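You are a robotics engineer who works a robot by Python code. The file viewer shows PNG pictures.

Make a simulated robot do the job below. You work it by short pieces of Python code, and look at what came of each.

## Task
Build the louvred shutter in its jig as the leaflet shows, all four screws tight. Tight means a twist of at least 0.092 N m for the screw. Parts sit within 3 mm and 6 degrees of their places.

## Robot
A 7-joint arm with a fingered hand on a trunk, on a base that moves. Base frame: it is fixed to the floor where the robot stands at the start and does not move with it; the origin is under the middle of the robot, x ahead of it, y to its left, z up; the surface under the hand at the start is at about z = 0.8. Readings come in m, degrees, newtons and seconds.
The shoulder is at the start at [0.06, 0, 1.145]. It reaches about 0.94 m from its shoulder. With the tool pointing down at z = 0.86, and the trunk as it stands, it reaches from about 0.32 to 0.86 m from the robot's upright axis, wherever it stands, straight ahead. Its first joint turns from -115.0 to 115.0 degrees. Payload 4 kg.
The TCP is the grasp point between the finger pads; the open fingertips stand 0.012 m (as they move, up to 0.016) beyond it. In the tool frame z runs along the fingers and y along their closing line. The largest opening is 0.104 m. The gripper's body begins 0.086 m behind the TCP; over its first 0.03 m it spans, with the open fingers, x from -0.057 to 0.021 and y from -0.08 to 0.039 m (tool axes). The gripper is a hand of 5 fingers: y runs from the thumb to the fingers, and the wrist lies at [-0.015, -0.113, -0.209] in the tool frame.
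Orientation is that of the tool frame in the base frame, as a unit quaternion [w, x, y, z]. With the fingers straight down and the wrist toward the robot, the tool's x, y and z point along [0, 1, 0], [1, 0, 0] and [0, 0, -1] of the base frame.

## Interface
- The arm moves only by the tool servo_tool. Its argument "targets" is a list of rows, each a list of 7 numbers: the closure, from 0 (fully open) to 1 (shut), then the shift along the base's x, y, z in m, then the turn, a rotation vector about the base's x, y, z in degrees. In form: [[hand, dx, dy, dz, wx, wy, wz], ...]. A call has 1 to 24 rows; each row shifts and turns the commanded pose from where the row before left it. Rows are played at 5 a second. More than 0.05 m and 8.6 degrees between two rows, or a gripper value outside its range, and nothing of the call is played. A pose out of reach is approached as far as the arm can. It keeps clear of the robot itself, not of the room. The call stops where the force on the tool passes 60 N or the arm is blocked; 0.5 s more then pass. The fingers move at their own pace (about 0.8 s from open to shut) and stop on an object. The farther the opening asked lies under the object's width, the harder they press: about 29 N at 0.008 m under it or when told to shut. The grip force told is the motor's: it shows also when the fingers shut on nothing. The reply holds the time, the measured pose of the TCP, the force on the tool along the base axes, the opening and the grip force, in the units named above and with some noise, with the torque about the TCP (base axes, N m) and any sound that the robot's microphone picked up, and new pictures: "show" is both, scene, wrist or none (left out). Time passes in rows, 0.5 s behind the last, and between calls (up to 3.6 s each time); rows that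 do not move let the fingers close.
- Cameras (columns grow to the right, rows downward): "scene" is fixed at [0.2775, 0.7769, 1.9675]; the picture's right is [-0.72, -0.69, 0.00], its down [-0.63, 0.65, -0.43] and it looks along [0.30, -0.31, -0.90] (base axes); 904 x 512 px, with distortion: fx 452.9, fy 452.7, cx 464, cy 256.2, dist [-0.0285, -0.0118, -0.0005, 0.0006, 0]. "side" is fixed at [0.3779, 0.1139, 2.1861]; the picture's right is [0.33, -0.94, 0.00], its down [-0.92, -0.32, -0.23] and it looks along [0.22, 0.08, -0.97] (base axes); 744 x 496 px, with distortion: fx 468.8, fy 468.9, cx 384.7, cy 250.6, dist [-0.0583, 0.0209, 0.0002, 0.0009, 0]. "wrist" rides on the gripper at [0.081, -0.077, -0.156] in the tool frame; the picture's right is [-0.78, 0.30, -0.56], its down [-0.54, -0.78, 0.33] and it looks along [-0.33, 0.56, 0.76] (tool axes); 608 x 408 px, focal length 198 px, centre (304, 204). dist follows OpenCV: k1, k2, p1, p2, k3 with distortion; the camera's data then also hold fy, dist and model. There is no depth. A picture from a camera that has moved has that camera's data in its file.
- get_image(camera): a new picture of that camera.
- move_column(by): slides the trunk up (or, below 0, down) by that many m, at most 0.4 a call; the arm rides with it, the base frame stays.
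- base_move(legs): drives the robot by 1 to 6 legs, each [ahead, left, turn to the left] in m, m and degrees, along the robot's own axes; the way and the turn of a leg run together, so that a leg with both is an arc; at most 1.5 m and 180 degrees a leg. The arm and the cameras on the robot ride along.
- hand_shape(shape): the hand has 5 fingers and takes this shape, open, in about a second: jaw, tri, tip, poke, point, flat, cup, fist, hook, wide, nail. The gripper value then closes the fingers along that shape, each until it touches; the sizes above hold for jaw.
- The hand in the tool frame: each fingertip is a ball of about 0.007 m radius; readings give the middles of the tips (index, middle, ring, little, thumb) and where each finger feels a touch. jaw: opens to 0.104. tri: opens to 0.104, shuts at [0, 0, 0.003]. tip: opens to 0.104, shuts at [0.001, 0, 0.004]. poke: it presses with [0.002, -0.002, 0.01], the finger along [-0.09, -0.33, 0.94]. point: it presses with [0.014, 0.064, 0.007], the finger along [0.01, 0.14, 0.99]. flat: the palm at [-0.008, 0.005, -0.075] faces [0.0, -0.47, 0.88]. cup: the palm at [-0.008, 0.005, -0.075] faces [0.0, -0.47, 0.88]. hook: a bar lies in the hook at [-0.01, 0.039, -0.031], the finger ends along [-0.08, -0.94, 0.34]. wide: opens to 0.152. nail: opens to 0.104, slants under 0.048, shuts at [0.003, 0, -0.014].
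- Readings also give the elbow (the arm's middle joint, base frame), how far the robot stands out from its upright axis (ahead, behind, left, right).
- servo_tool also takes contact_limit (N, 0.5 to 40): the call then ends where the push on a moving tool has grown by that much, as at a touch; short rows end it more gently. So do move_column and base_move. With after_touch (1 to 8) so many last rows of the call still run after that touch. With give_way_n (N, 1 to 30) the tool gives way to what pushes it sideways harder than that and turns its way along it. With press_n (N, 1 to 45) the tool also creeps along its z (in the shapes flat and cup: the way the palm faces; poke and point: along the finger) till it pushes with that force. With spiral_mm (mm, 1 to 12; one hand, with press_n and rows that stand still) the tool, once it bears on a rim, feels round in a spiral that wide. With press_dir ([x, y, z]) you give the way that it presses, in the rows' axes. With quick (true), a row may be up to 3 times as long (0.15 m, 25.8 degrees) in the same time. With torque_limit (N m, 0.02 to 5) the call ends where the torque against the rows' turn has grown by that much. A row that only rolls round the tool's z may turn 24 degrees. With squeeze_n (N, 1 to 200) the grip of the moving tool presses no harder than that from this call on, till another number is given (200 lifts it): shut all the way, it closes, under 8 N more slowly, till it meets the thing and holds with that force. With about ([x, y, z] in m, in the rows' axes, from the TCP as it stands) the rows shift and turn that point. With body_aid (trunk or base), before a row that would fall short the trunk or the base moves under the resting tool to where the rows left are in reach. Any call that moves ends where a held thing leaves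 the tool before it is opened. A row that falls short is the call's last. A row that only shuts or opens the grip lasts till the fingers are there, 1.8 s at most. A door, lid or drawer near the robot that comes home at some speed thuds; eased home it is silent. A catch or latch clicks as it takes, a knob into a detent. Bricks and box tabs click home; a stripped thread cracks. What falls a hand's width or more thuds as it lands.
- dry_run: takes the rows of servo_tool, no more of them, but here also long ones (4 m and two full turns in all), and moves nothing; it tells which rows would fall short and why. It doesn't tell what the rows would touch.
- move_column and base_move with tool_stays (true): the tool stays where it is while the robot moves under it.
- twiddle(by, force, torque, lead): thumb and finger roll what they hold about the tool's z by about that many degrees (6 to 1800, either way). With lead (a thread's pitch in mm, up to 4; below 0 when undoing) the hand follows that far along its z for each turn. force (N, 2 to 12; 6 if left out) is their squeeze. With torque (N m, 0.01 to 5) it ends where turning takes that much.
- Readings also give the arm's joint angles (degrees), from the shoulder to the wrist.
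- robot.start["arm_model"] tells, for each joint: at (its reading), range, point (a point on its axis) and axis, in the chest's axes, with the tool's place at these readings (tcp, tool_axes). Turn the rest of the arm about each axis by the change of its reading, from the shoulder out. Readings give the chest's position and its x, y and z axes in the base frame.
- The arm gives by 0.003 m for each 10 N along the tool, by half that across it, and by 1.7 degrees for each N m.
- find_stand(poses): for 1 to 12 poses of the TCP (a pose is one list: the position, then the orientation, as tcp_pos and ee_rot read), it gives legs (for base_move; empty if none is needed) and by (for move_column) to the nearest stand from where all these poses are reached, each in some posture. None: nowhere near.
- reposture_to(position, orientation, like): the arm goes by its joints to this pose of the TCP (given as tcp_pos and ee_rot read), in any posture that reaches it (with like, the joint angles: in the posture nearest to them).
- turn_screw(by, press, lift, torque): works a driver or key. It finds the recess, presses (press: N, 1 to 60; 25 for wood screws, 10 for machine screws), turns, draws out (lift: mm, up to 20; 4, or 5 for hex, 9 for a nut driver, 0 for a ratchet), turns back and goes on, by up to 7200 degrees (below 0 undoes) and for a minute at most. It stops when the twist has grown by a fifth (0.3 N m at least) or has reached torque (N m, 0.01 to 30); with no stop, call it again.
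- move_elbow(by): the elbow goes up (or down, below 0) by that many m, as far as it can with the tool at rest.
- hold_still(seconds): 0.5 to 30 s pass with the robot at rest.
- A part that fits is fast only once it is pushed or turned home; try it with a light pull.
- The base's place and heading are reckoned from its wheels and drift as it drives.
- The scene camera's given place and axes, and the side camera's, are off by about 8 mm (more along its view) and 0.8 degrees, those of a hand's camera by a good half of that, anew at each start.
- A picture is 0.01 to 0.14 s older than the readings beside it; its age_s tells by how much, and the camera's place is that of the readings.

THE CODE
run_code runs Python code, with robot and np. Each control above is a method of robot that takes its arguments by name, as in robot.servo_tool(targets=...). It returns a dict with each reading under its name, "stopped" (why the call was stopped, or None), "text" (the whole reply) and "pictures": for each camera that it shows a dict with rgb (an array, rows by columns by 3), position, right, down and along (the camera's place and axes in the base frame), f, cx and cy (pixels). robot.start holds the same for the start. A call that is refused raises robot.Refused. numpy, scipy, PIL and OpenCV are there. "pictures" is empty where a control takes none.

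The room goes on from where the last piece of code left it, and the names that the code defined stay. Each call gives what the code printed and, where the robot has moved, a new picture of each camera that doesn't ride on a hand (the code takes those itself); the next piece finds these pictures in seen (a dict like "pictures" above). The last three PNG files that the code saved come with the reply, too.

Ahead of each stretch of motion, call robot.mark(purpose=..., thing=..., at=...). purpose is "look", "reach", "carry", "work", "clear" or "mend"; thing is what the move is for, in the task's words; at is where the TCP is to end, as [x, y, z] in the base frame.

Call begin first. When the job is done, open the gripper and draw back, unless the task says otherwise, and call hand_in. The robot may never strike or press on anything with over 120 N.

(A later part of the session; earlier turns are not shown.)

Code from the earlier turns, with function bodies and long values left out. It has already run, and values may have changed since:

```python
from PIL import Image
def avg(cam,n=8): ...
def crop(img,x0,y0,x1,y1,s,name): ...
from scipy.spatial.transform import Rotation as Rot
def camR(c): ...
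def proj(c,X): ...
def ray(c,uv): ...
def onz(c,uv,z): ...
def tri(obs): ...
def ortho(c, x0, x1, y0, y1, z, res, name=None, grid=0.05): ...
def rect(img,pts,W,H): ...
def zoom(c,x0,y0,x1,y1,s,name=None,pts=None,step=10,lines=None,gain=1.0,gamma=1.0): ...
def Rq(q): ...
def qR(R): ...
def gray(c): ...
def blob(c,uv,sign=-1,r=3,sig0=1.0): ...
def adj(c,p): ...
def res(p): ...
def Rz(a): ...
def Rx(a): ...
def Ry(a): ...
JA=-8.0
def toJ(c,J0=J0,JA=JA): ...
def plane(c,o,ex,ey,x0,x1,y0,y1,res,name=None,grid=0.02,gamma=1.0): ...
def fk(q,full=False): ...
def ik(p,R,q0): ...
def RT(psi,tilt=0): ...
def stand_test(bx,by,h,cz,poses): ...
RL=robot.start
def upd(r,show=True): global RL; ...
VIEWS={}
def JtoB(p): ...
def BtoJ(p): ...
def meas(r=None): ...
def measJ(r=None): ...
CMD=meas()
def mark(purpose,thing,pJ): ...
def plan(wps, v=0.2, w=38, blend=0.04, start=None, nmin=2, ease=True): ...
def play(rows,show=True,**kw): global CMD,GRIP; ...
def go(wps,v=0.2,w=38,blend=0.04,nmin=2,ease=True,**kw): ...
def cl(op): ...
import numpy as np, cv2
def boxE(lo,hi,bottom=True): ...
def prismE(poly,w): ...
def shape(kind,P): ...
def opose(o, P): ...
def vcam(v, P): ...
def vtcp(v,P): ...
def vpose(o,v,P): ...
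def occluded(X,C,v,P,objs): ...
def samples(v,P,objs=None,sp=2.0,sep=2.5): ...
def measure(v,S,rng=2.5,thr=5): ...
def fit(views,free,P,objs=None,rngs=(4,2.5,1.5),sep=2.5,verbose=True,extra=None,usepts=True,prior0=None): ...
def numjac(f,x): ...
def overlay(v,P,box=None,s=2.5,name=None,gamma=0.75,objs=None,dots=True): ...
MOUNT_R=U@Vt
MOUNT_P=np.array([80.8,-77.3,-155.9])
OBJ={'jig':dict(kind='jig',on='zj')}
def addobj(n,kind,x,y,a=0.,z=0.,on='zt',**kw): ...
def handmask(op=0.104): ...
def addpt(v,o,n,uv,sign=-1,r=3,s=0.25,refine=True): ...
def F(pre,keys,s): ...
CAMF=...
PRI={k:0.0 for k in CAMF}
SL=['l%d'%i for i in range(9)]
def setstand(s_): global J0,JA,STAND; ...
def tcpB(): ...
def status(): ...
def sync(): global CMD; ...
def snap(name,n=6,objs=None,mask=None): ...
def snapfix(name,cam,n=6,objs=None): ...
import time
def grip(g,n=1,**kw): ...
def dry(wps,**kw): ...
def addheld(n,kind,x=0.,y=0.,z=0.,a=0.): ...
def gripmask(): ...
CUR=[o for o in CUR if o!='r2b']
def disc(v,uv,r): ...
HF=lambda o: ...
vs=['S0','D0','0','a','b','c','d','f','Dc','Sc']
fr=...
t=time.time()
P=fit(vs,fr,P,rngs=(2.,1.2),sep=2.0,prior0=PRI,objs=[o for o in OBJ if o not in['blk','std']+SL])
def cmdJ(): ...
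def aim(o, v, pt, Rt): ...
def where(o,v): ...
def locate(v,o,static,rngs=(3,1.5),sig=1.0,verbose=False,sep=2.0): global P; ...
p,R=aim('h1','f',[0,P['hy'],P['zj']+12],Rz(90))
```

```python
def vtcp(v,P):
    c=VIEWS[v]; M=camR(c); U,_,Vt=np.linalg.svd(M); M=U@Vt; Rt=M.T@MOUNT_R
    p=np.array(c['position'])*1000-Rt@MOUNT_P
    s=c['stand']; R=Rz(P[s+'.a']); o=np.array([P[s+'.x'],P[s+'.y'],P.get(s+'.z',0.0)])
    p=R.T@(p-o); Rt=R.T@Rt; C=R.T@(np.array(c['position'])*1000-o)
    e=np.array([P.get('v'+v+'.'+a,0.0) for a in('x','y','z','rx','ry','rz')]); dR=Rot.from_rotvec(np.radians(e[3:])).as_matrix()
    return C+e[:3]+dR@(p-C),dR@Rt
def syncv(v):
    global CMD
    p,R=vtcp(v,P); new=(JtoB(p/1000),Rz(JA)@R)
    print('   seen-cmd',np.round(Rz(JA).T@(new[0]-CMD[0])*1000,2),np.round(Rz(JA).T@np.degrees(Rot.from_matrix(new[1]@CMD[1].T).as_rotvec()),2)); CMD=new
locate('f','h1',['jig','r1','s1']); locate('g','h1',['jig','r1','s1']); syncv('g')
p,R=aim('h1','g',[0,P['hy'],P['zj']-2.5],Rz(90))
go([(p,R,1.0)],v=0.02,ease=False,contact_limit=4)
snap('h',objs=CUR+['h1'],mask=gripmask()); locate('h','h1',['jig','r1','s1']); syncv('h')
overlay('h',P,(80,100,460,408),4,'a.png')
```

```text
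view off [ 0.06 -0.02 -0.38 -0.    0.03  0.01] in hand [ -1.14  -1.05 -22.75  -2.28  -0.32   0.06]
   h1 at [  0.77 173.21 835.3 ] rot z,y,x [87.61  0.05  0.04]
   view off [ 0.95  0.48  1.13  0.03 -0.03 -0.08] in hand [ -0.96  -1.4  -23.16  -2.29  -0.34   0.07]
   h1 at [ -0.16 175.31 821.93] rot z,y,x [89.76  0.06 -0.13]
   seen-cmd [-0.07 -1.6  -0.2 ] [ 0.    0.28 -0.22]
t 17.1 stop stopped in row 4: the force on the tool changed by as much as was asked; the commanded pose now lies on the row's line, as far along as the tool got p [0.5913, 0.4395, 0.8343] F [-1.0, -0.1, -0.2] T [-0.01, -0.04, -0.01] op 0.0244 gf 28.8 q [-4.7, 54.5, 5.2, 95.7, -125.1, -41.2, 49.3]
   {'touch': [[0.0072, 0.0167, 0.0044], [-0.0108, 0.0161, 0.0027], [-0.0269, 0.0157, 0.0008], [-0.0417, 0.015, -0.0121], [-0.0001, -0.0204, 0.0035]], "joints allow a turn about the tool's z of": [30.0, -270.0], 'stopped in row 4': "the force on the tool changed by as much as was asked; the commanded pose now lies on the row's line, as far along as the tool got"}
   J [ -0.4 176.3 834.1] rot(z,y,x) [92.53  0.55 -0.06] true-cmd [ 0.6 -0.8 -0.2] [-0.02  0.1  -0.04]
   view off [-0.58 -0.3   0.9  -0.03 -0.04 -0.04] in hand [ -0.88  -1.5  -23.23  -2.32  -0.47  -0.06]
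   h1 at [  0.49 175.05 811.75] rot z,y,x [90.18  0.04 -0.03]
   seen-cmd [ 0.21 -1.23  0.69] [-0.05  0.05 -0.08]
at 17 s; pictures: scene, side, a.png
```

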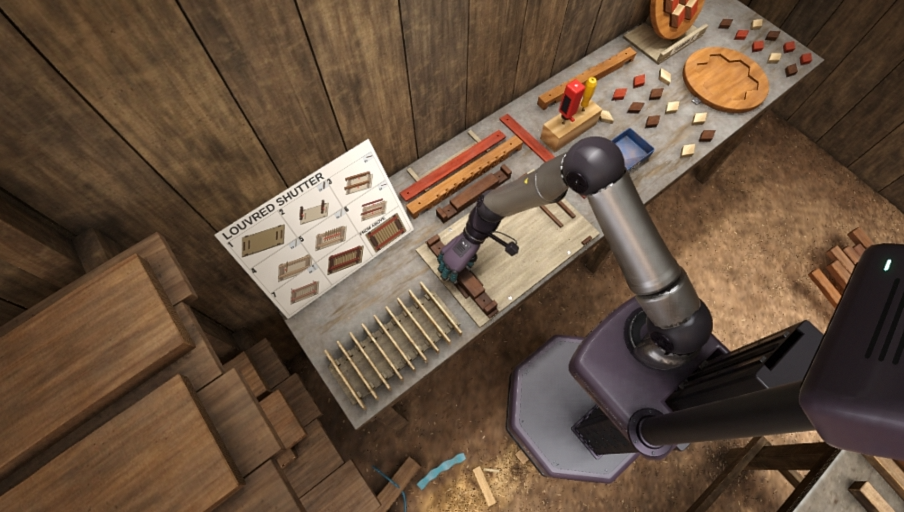

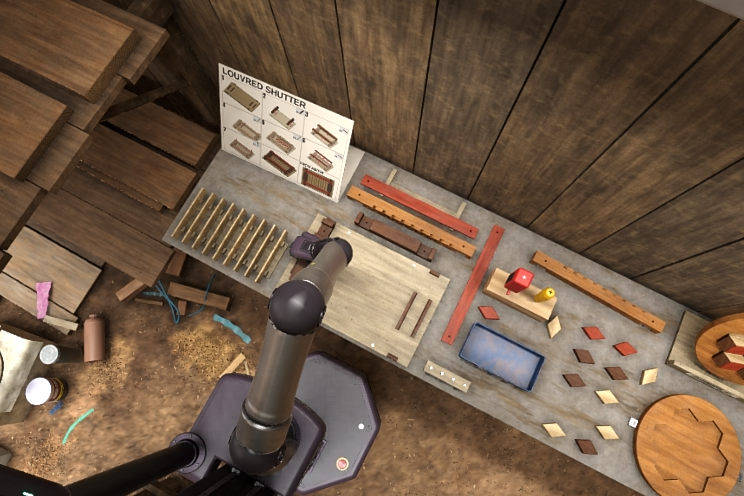

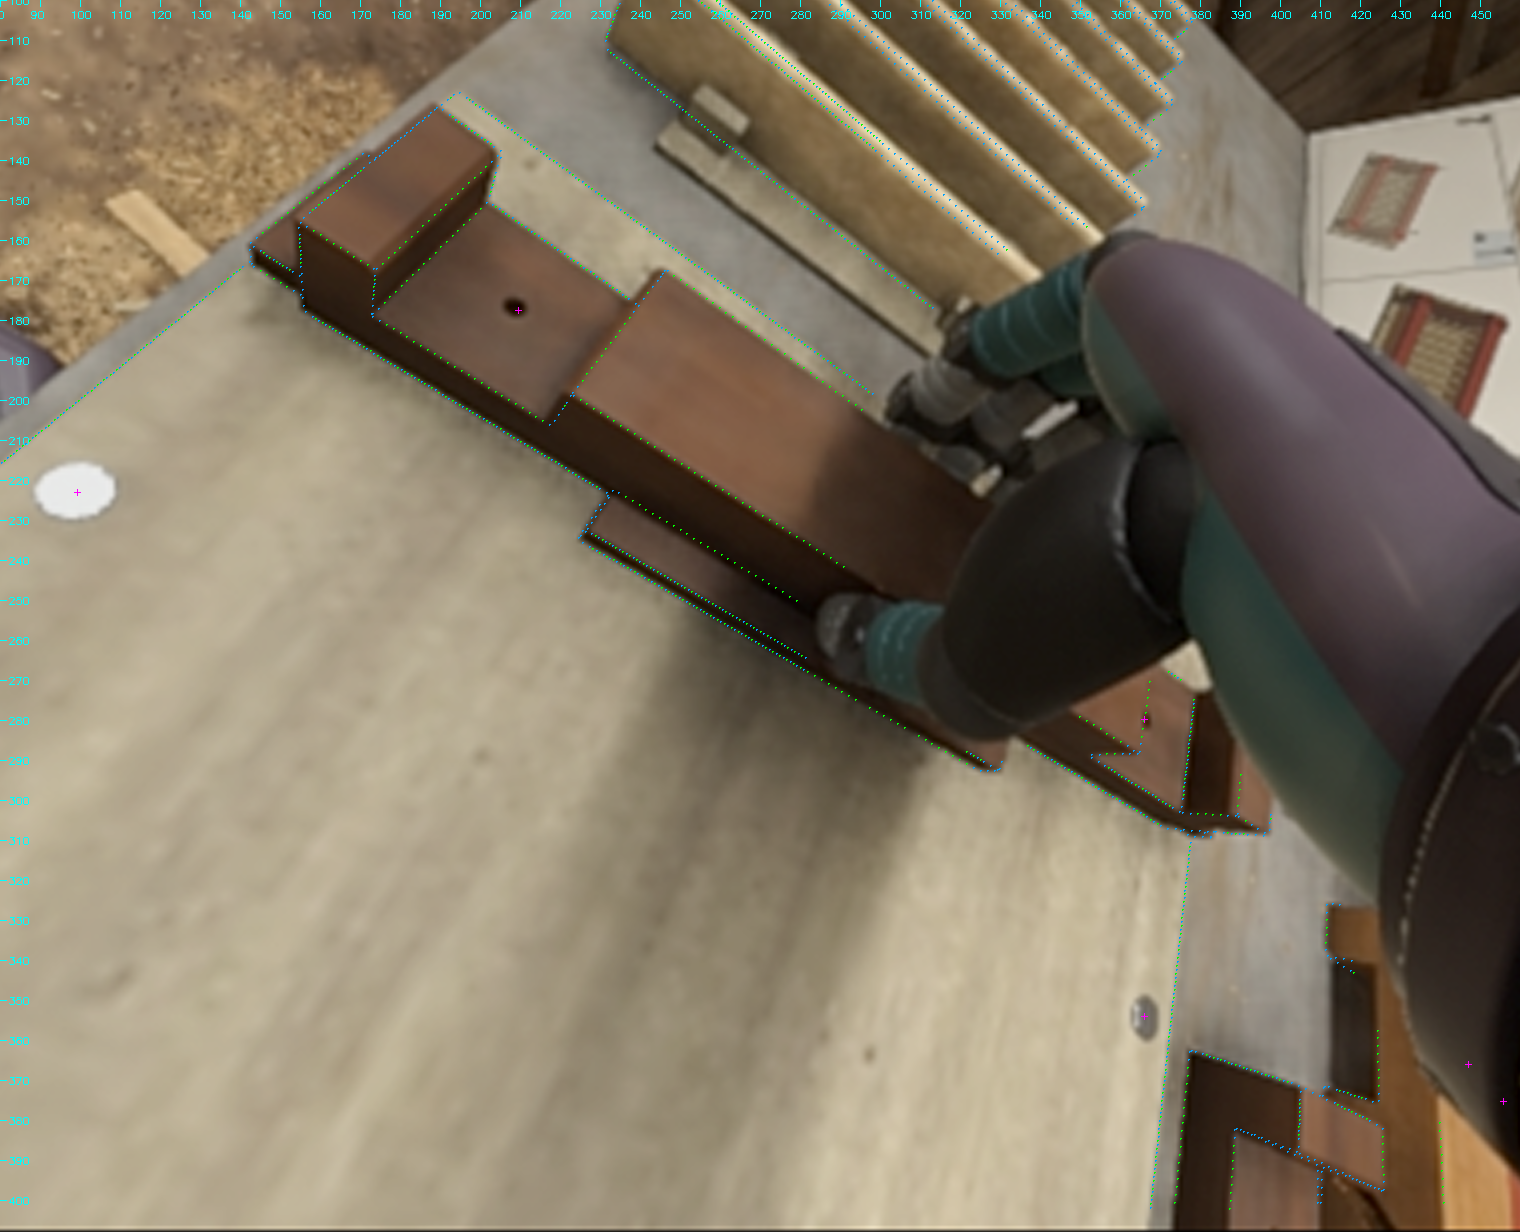

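```python
pc,Rc=cmdJ()
mark('clear','left rail',[pc[0],pc[1],0.89])
grip(cl(0.054))
mark('reach','right rail',[0.181,-0.021,0.823])
addobj('RL','rail',0.3,175.1,90.,on='zj'); CUR=CUR+['RL']
go([([pc[0],pc[1],0.89],Rc,None),([0.181,-0.021,0.90],RT(0),cl(0.047)),([0.181,-0.021,0.868],RT(0),None)],v=0.2,blend=0.025)
snap('i'); locate('i',None,['jig','r1','s1','c1','RL']); syncv('i')
overlay('i',P,(0,40,460,408),3.3,'a.png')
c=vcam('i',P)
plane(c,[P['s1.x']-P['sW']/2,0,0],[0,-1,0],[0,0,1],-180,100,790,850,0.18,'b.png',grid=0,gamma=0.6)
```

```text
t 18.3 stop None p [0.5915, 0.4394, 0.8344] F [0.7, 0.6, -0.1] T [0.03, -0.01, 0.03] op 0.0542 gf 0.1 q [-4.7, 54.5, 5.2, 95.6, -125.1, -41.2, 49.3]
   {'mean force': [0.09, 0.14, 0.11], "joints allow a turn about the tool's z of": [30.0, -270.0]}
   J [ -0.3 176.3 834.1] rot(z,y,x) [92.58  0.57 -0.07] true-cmd [ 0.5  0.4 -0.9] [0.02 0.06 0.08]
t 22.9 stop None p [0.7448, 0.2209, 0.8679] F [-0.6, 0.3, 0.5] T [-0.02, 0.02, 0.04] op 0.0472 gf 0.0 q [-5.1, 54.4, -11.9, 87.4, -98.8, -8.9, 103.1]
   {"joints allow a turn about the tool's z of": [10.0, -120.0]}
   J [180.9 -19.  867.3] rot(z,y,x) [-0.    0.35 -0.27] true-cmd [-0.1  2.  -0.7] [-0.27  0.35 -0.  ]
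   view off [ 0.08 -0.71 -0.57 -0.04 -0.01  0.05]
   seen-cmd [ 0.08  1.29 -1.19] [-0.31  0.34  0.04]
at 23 s; pictures: scene, side, a.png, b.png
```

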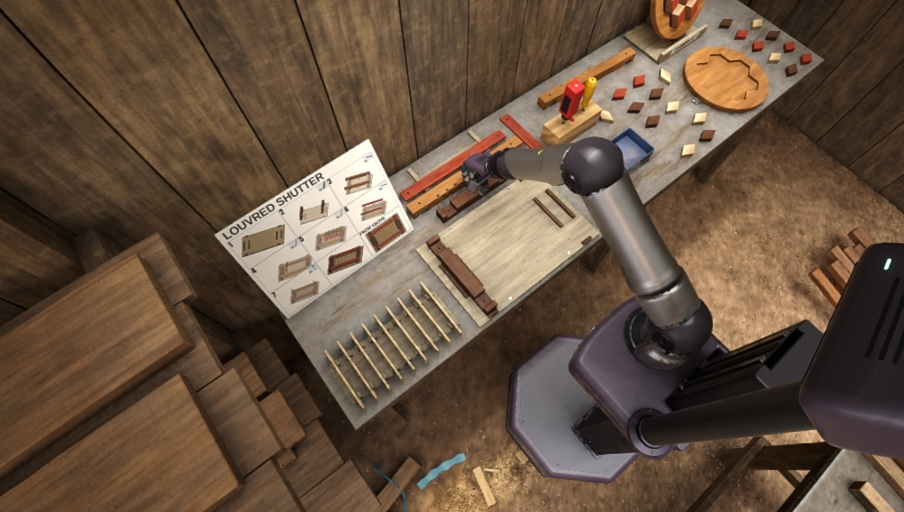

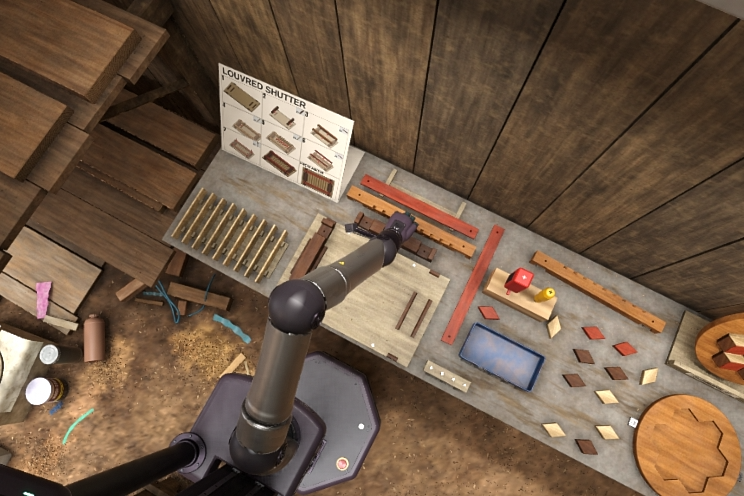

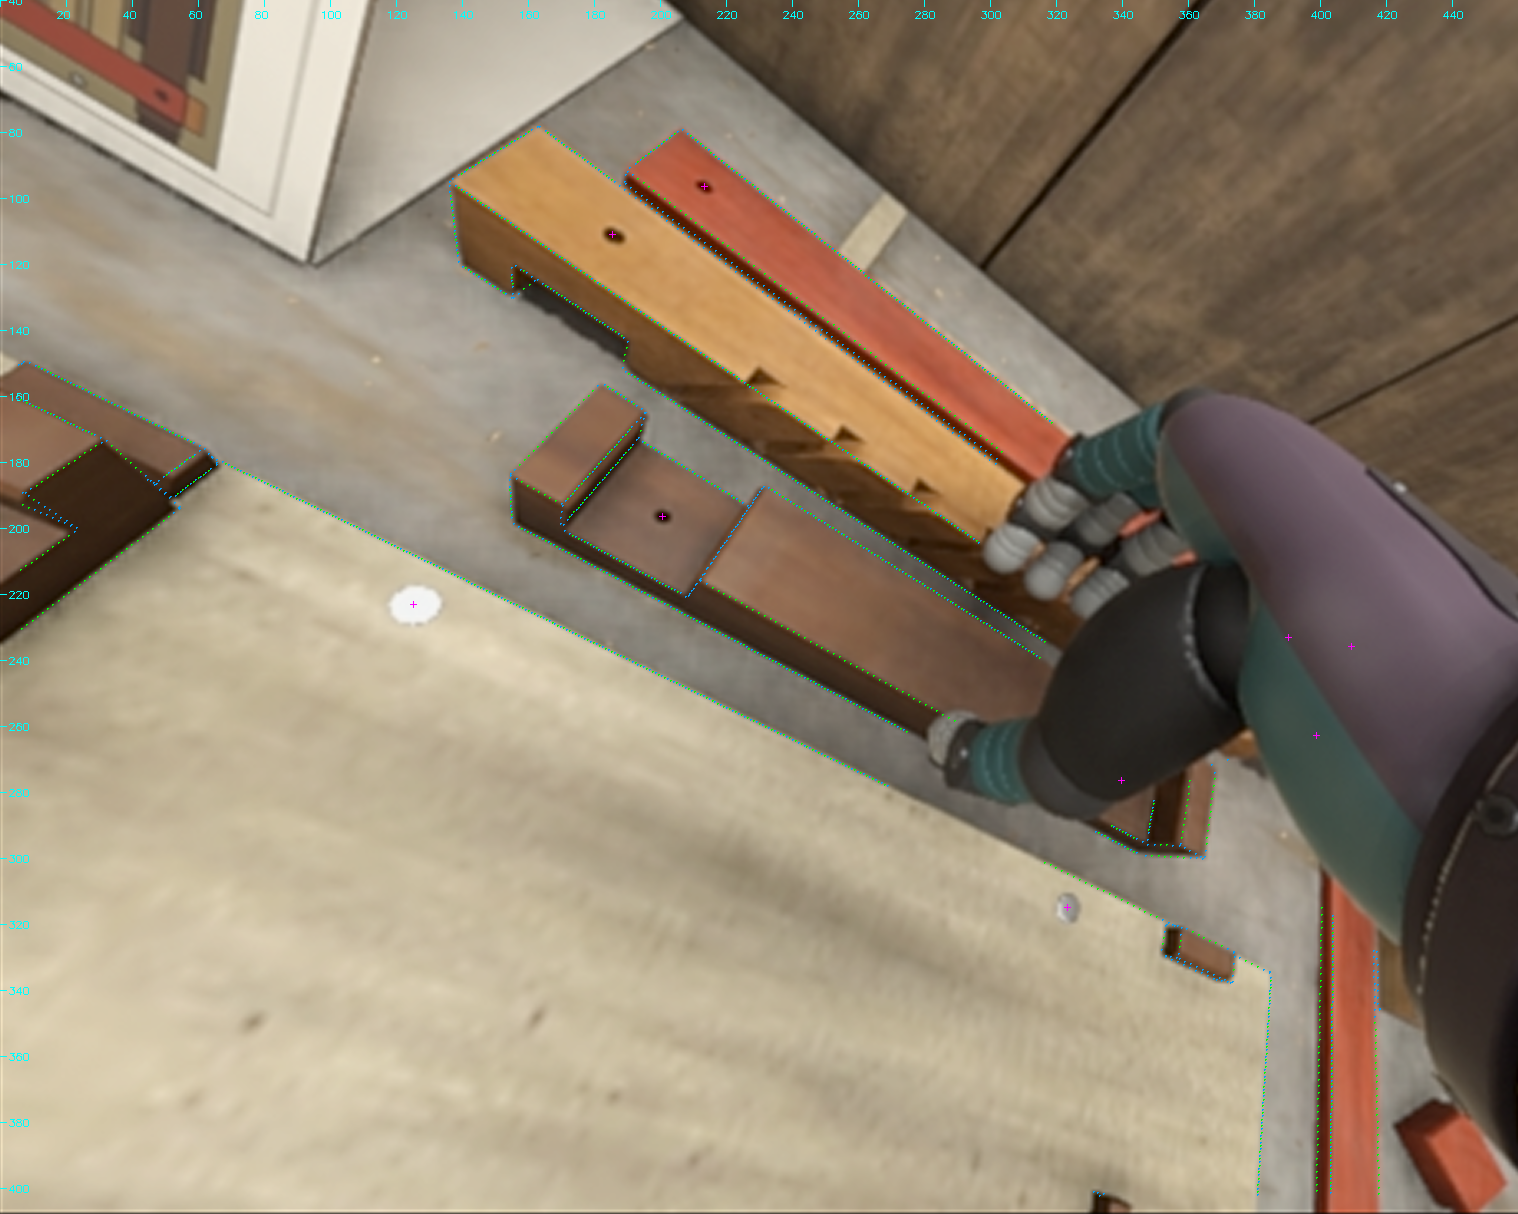

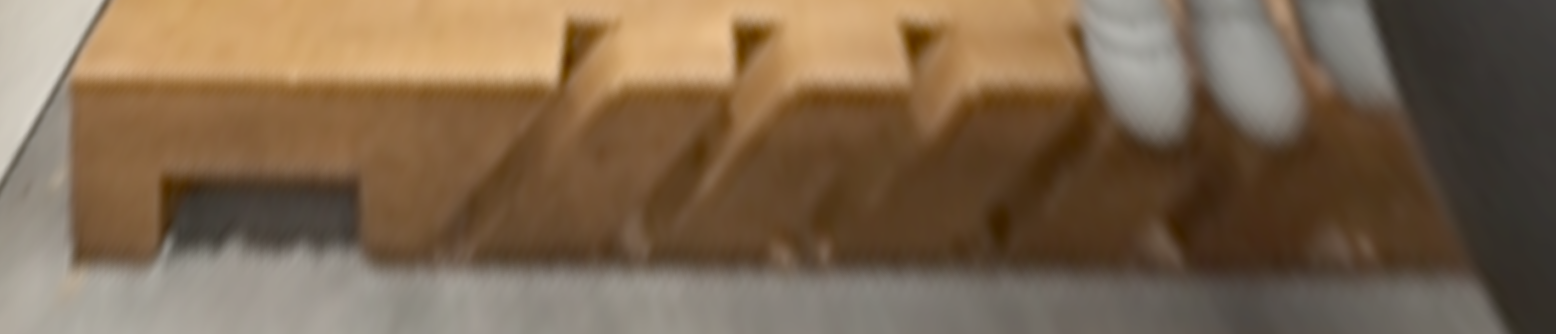

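```python
r=go([([0.1815,-0.021,0.8235],RT(0),None)],v=0.06)
snap('j'); 
if not r['stopped'] and abs(r['ft_force'][2])<3:
    locate('j',None,['jig','r1','s1','c1','RL']); syncv('j')
    Q=fit(['j'],F('r1','x y a',5),P,objs=['r1'],rngs=(3,1.5))
overlay('j',P,(0,40,460,408),3.3,'a.png')
```

```text
t 24.7 stop None p [0.7486, 0.2189, 0.8341] F [-4.3, 1.7, 15.3] T [-0.24, -0.64, -0.01] op 0.046 gf 0.0 q [-8.4, 60.2, -16.9, 86.3, -65.9, -12.3, 74.4]
   {'touch': [None, [-0.011, 0.0427, 0.0009], None, None, None], "joints allow a turn about the tool's z of": [130.0, -120.0]}
   J [183.4 -21.7 834.3] rot(z,y,x) [-0.02 -1.79 -0.45] true-cmd [ 1.9 -0.7 10.8] [-0.45 -1.79 -0.01]
at 25 s; pictures: scene, side, a.png
```

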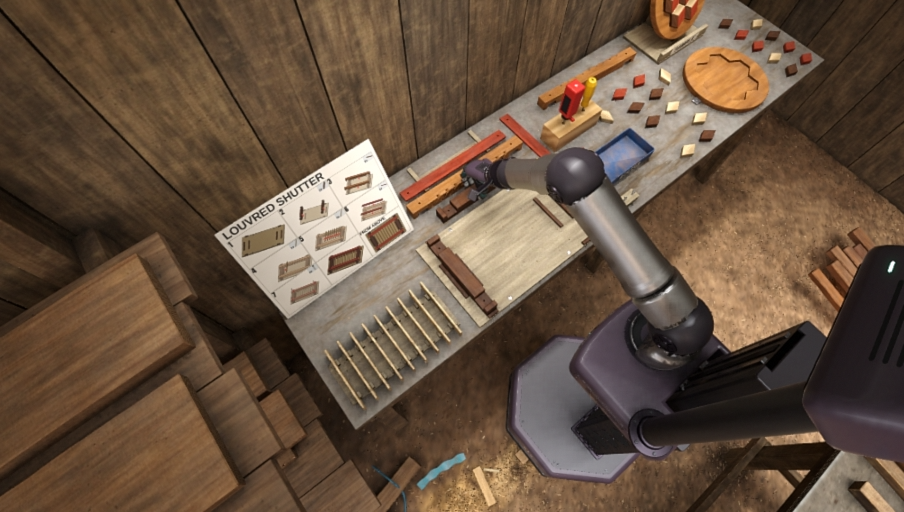

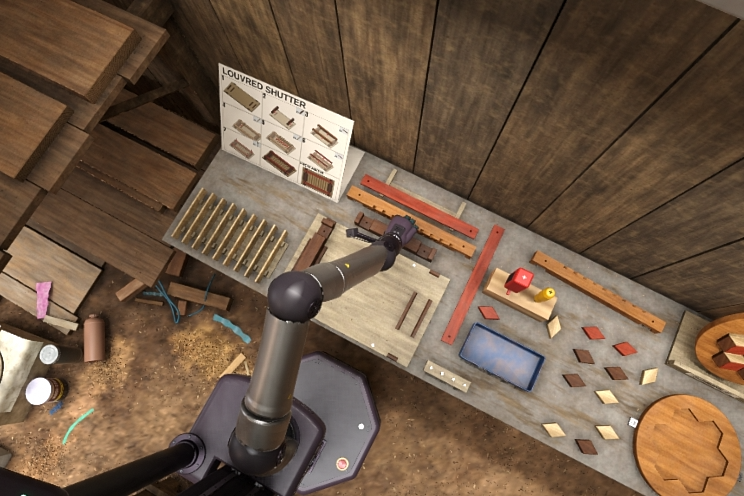

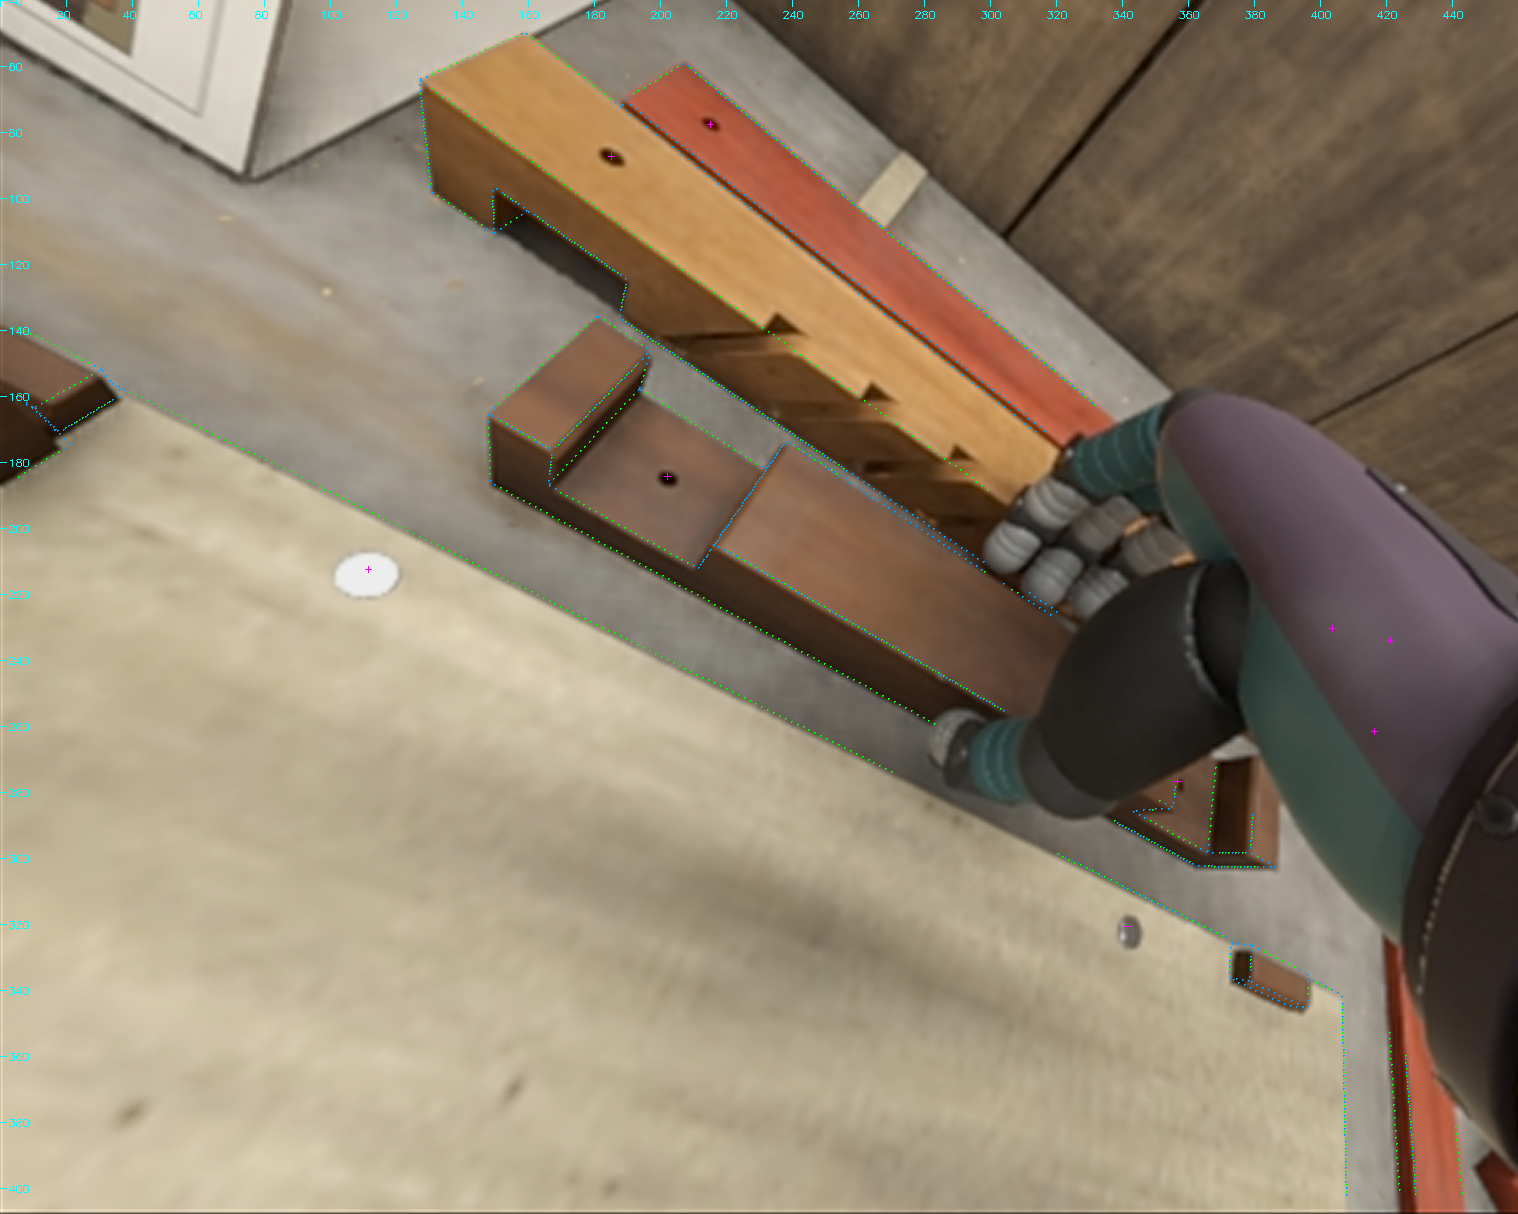

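```python
mark('mend','right rail',[0.177,-0.021,0.828])
r=go([([0.1775,-0.021,0.835],RT(0),None),([0.1765,-0.021,0.828],RT(0),None)],v=0.03,blend=0.002,ease=False)
snap('k'); locate('k',None,['jig','RL']); 
Q=fit(['k'],{**F('r1','x y a',5),**F('s1','x y a',5)},P,objs=['r1','s1'],rngs=(3,1.5))
print(vtcp('k',P)[0])
```

```text
t 26.1 stop None p [0.7443, 0.2203, 0.8348] F [-0.7, 1.0, 8.5] T [-0.14, -0.42, 0.06] op 0.0483 gf 0.0 q [-8.1, 59.5, -16.5, 87.3, -66.5, -12.3, 74.3]
   {'touch': [None, [-0.0116, 0.049, 0.0001], None, None, None], "joints allow a turn about the tool's z of": [140.0, -120.0]}
   J [179.1 -19.8 834.6] rot(z,y,x) [ 0.21 -1.26 -0.4 ] true-cmd [2.6 1.2 6.6] [-0.4  -1.25  0.22]
   view off [-0.1  -0.66 -0.18 -0.02  0.01 -0.06]
{'k': (506, 0.15)}
r1.x=183.18(0.09)  r1.y=-21.28(0.13)  r1.a=0.05(0.06)  s1.x=246.22(0.47)  s1.y=-40.05(0.12)  s1.a=-0.27(0.16)
[178.91305295 -20.60126187 834.44145022]
at 26 s; pictures: scene, side
```

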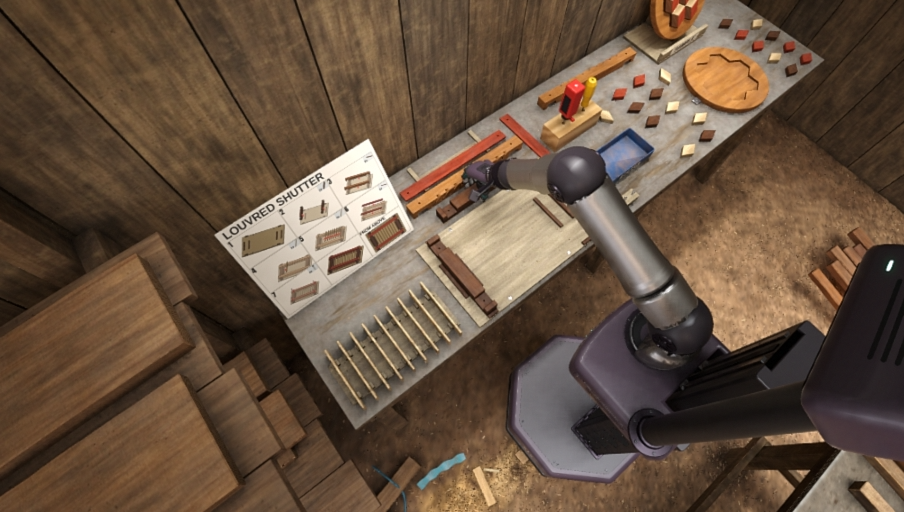

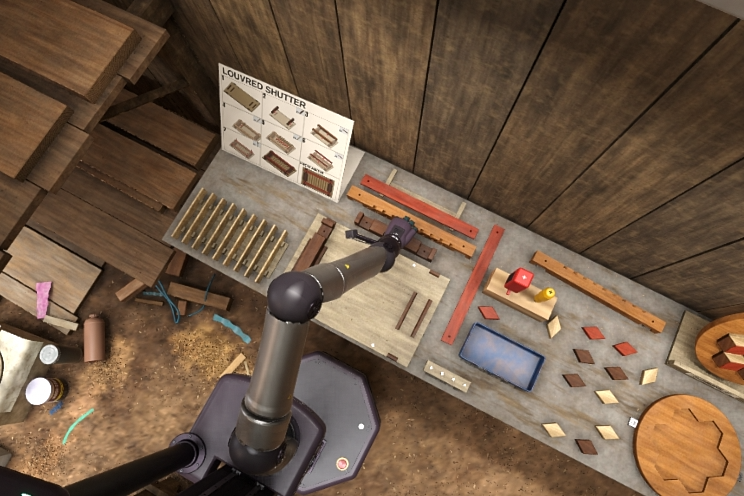

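```python
def toolcam(v):
    c=vcam(v,P); p,R=vtcp(v,P); c=dict(c); c['position']=R.T@(c['position']-p)
    for k in('right','down','along'): c[k]=R.T@c[k]
    return c
ims=[]
for v,xp in(('k',7.),('k',-11.),('f',7.),('0',7.)):
    c=toolcam(v); im=plane(c,[xp,0,0],[0,1,0],[0,0,-1],-75,85,-25,95,0.2,None,grid=0,gamma=0.6)
    for y in range(-70,85,10):
        for z in range(-20,95,10): cv2.drawMarker(im,(int((y+75)*5),int((95-z)*5)),(0,255,255) if y and z else (255,0,0),cv2.MARKER_CROSS,5,1)
    ims.append(im)
Image.fromarray(np.vstack([np.hstack(ims[:2]),np.hstack(ims[2:])])).save('a.png')
print(RL['fingertips'])
```

```text
[[0.006, 0.0309, 0.0043], [-0.0104, 0.0328, 0.0042], [-0.0275, 0.0305, -0.0003], [-0.0422, 0.0347, -0.0124], [0.001, -0.0322, 0.0026]]
at 26 s; pictures: a.png
```

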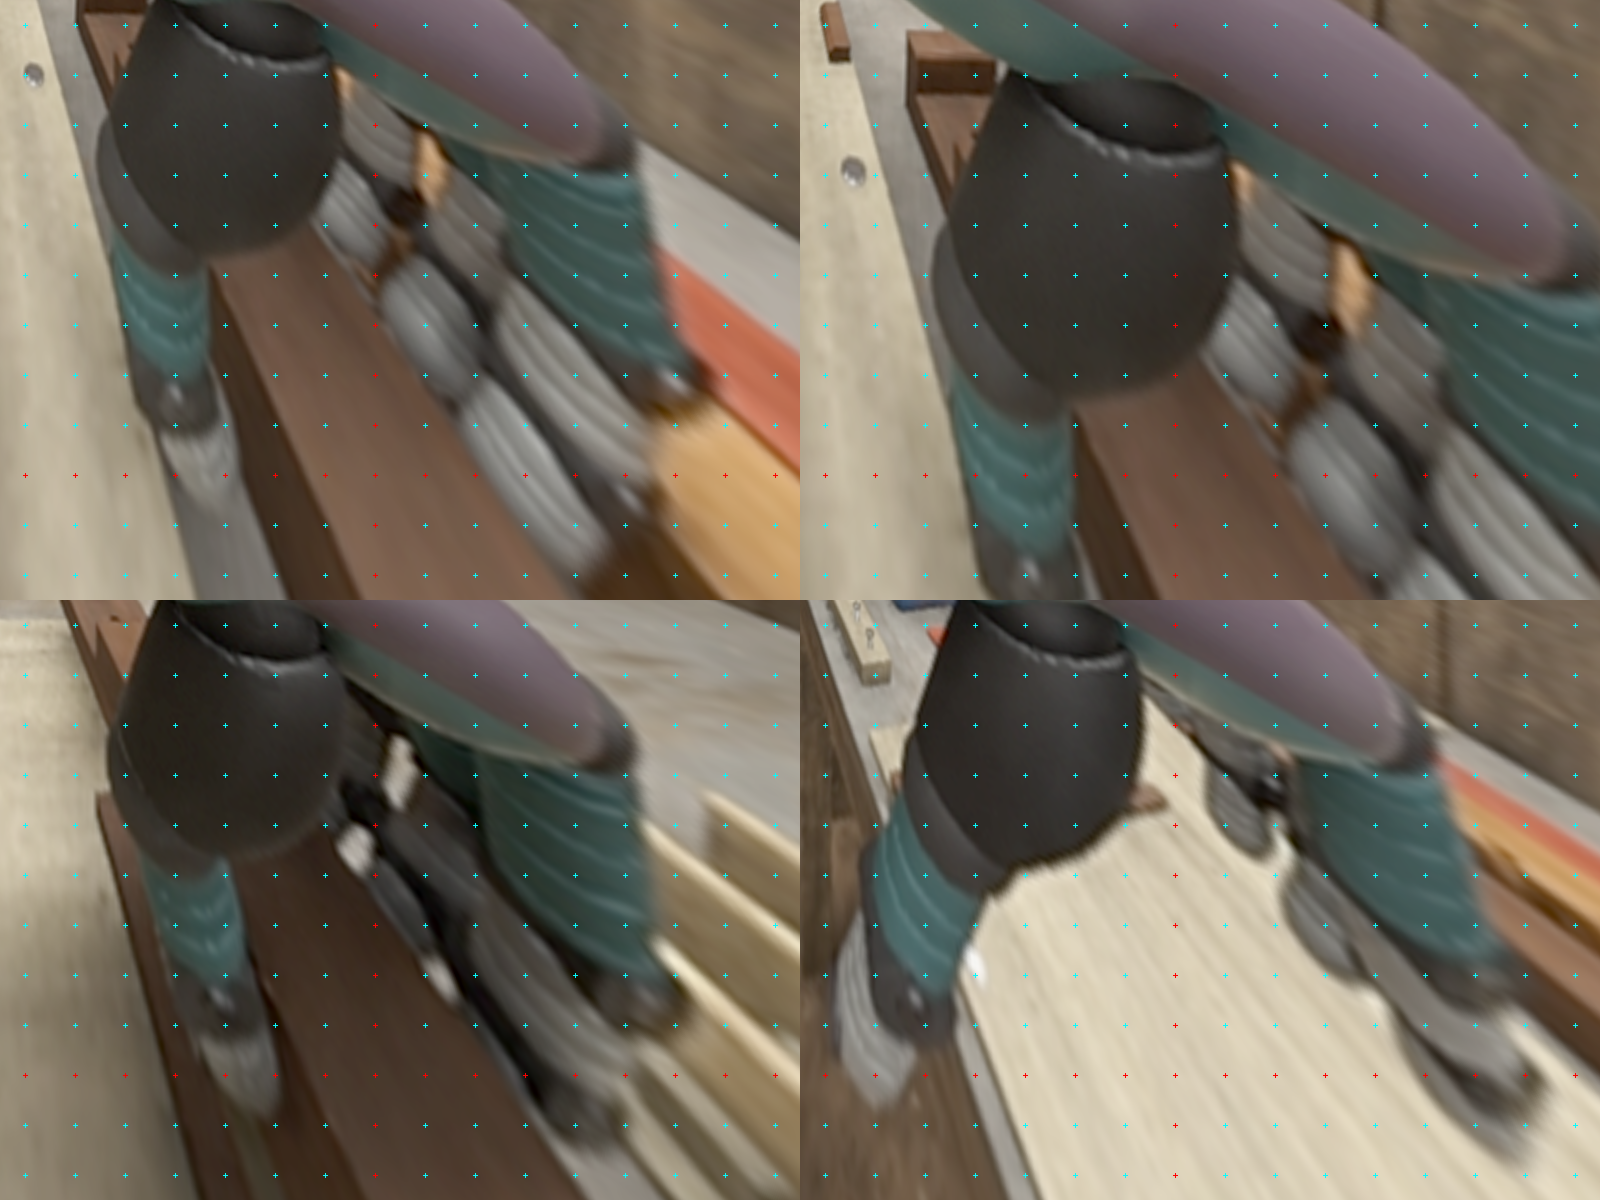

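```python
mark('mend','right rail',[0.1665,-0.021,0.825])
go([([0.1765,-0.021,0.8355],RT(0.5),cl(0.043)),([0.1645,-0.021,0.835],RT(2),None)],v=0.03,blend=0.002,ease=False)
r=go([([0.166,-0.021,0.825],RT(2),None)],v=0.025,ease=False,contact_limit=4)
snap('l'); locate('l',None,['jig','RL']); syncv('l')
addobj('r1b','rail',168,-21,0); VIEWS['l']['objs']=[o if o!='r1' else 'r1b' for o in CUR]
P=fit(['l'],{**F('r1b','x y a',5)},P,objs=['r1b'],rngs=(5,3,1.5))
overlay('l',P,(0,40,460,408),3.3,'a.png')
```

```text
t 27.4 stop None p [0.7291, 0.2213, 0.8362] F [1.1, -1.0, 0.1] T [0.01, 0.01, 0.04] op 0.0428 gf 0.1 q [-8.2, 57.9, -17.1, 90.3, -66.2, -14.2, 72.2]
   {'touch': [None, [-0.0116, 0.0231, 0.0045], None, None, None], "joints allow a turn about the tool's z of": [150.0, -130.0]}
   J [164.1 -22.3 835.9] rot(z,y,x) [ 1.79 -0.43 -0.17] true-cmd [-0.4 -1.3  0.9] [-0.17 -0.43 -0.21]
t 28.5 stop None p [0.7303, 0.2214, 0.826] F [-0.1, 0.0, 0.4] T [0.02, -0.01, 0.02] op 0.0421 gf 0.0 q [-8.7, 59.6, -17.8, 89.5, -64.1, -14.8, 71.0]
   {"joints allow a turn about the tool's z of": [150.0, -130.0]}
   J [164.8 -21.6 825.6] rot(z,y,x) [ 1.72 -0.32 -0.15] true-cmd [-1.2 -0.6  0.6] [-0.15 -0.32 -0.28]
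   view off [ 0.91 -0.36 -0.09 -0.08  0.01  0.09]
   seen-cmd [-0.21 -1.05  0.66] [-0.23 -0.31 -0.19]
{'l': (293, 0.13)}
r1b.x=169.50(0.09)  r1b.y=-22.37(0.12)  r1b.a=1.50(0.05)
at 28 s; pictures: scene, side, a.png
```

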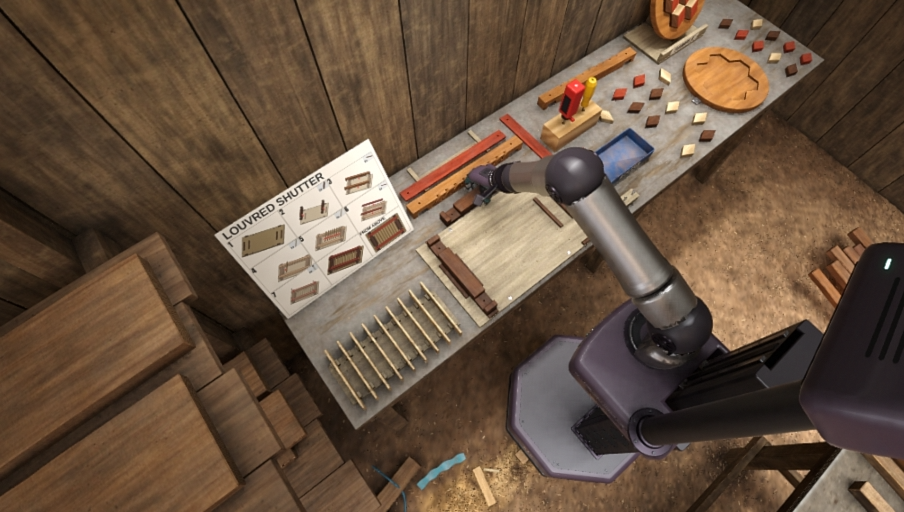

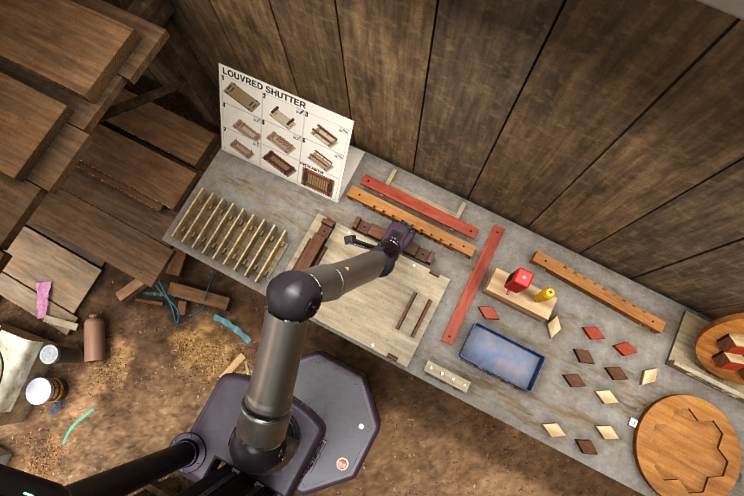

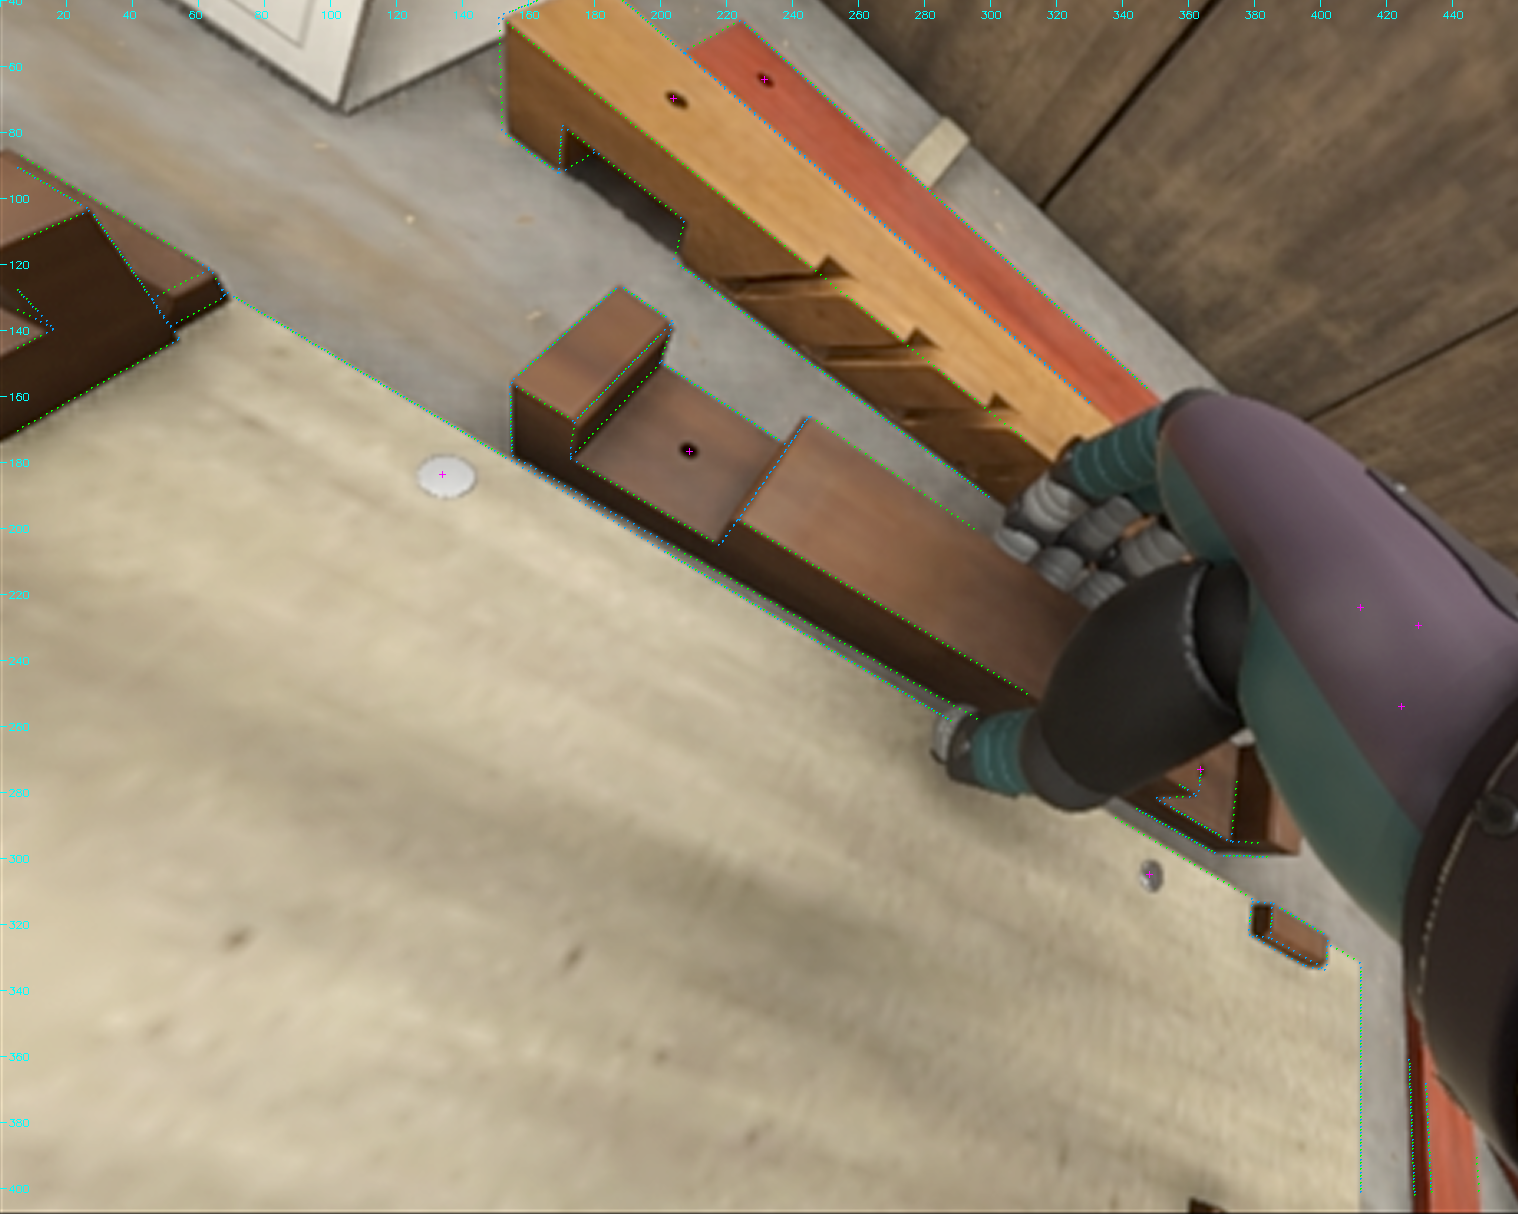

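```python
pc,Rc=cmdJ()
wps=[([pc[0],pc[1],0.885],Rc,1.0),([0.0,-0.175,0.885],RT(92.3),1.0),([0.0,-0.1745,0.856],RT(92.3),1.0)]
dry(wps)
mark('reach','right rail',pc)
r=grip(1.0)
if r['grasp_force']>20 and r['opening']>0.015:
    mark('carry','right rail',[0,-0.175,0.836])
    go(wps,v=0.18,blend=0.025)
    addheld('h2','rail',-1,-1,-26,-2.3); CUR=[o for o in CUR if o!='r1']
    snap('m',objs=CUR+['h2'],mask=gripmask()); locate('m','h2',['jig','RL','s1'],rngs=(5,3,1.5),verbose=True); syncv('m')
    overlay('m',P,(0,40,460,408),3.3,'a.png')
```

```text
16 every row is in reach
fingertips at the last pose, as now bent (base frame): [[0.541, 0.121, 0.852], [0.558, 0.119, 0.852], [0.574, 0.12, 0.856], [0.589, 0.119, 0.868], [0.542, 0.063, 0.853]]
t 29.8 stop None p [0.7307, 0.2214, 0.8262] F [1.4, -0.4, -0.1] T [0.08, -0.03, 0.06] op 0.0275 gf 29.0 q [-8.8, 59.6, -17.9, 89.4, -64.0, -15.0, 70.8]
   {'mean force': [0.17, -0.31, 0.2], 'touch': [[0.0053, 0.019, 0.0044], [-0.0112, 0.0174, 0.0029], [-0.0279, 0.0174, 0.0001], [-0.0425, 0.0159, -0.0097], [0.0008, -0.0167, 0.0027]], "joints allow a turn about the tool's z of": [150.0, -130.0]}
   J [165.5 -20.9 826.8] rot(z,y,x) [ 1.95 -0.47 -0.17] true-cmd [-0.2  1.1  1.1] [ 0.06 -0.16  0.15]
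t 34.1 stop None p [0.5437, 0.0922, 0.8588] F [-0.3, 0.9, -1.3] T [0.03, 0.01, -0.01] op 0.027 gf 28.9 q [22.1, 59.6, -15.2, 79.6, -135.2, -73.7, 29.7]
   {'touch': [[0.0061, 0.0177, 0.0029], [-0.0102, 0.0186, 0.0032], [-0.0268, 0.0176, 0.0014], [-0.0423, 0.0171, -0.0086], [0.0002, -0.018, 0.003]], "joints allow a turn about the tool's z of": [320.0, -230.0]}
   J [  -1.6 -175.1  857. ] rot(z,y,x) [92.41  0.27 -0.02] true-cmd [-1.6 -0.6  1. ] [-0.01  0.27  0.11]
{'m': (949, 0.21)}
vm.x=0.01(0.30)  vm.y=1.22(0.13)  vm.z=-0.45(0.25)  vm.rx=-0.18(0.03)  vm.ry=-0.09(0.05)  vm.rz=-0.12(0.03)  h2.x=0.50(0.21)  h2.y=-0.87(0.15)  h2.z=-26.82(0.28)  h2.a=-2.27(0.11)  h2.rx=1.18(0.20)  h2.ry=0.76(0.26)
   view off [ 0.01  1.22 -0.45 -0.18 -0.09 -0.12] in hand [  0.5   -0.87 -26.82  -2.27   1.18   0.76]
   h2 at [  -0.44 -174.08  829.61] rot z,y,x [90.02  1.36 -0.96]
   seen-cmd [-1.21 -0.02  0.44] [-0.2   0.18 -0.01]
at 34 s; pictures: scene, side, a.png
```

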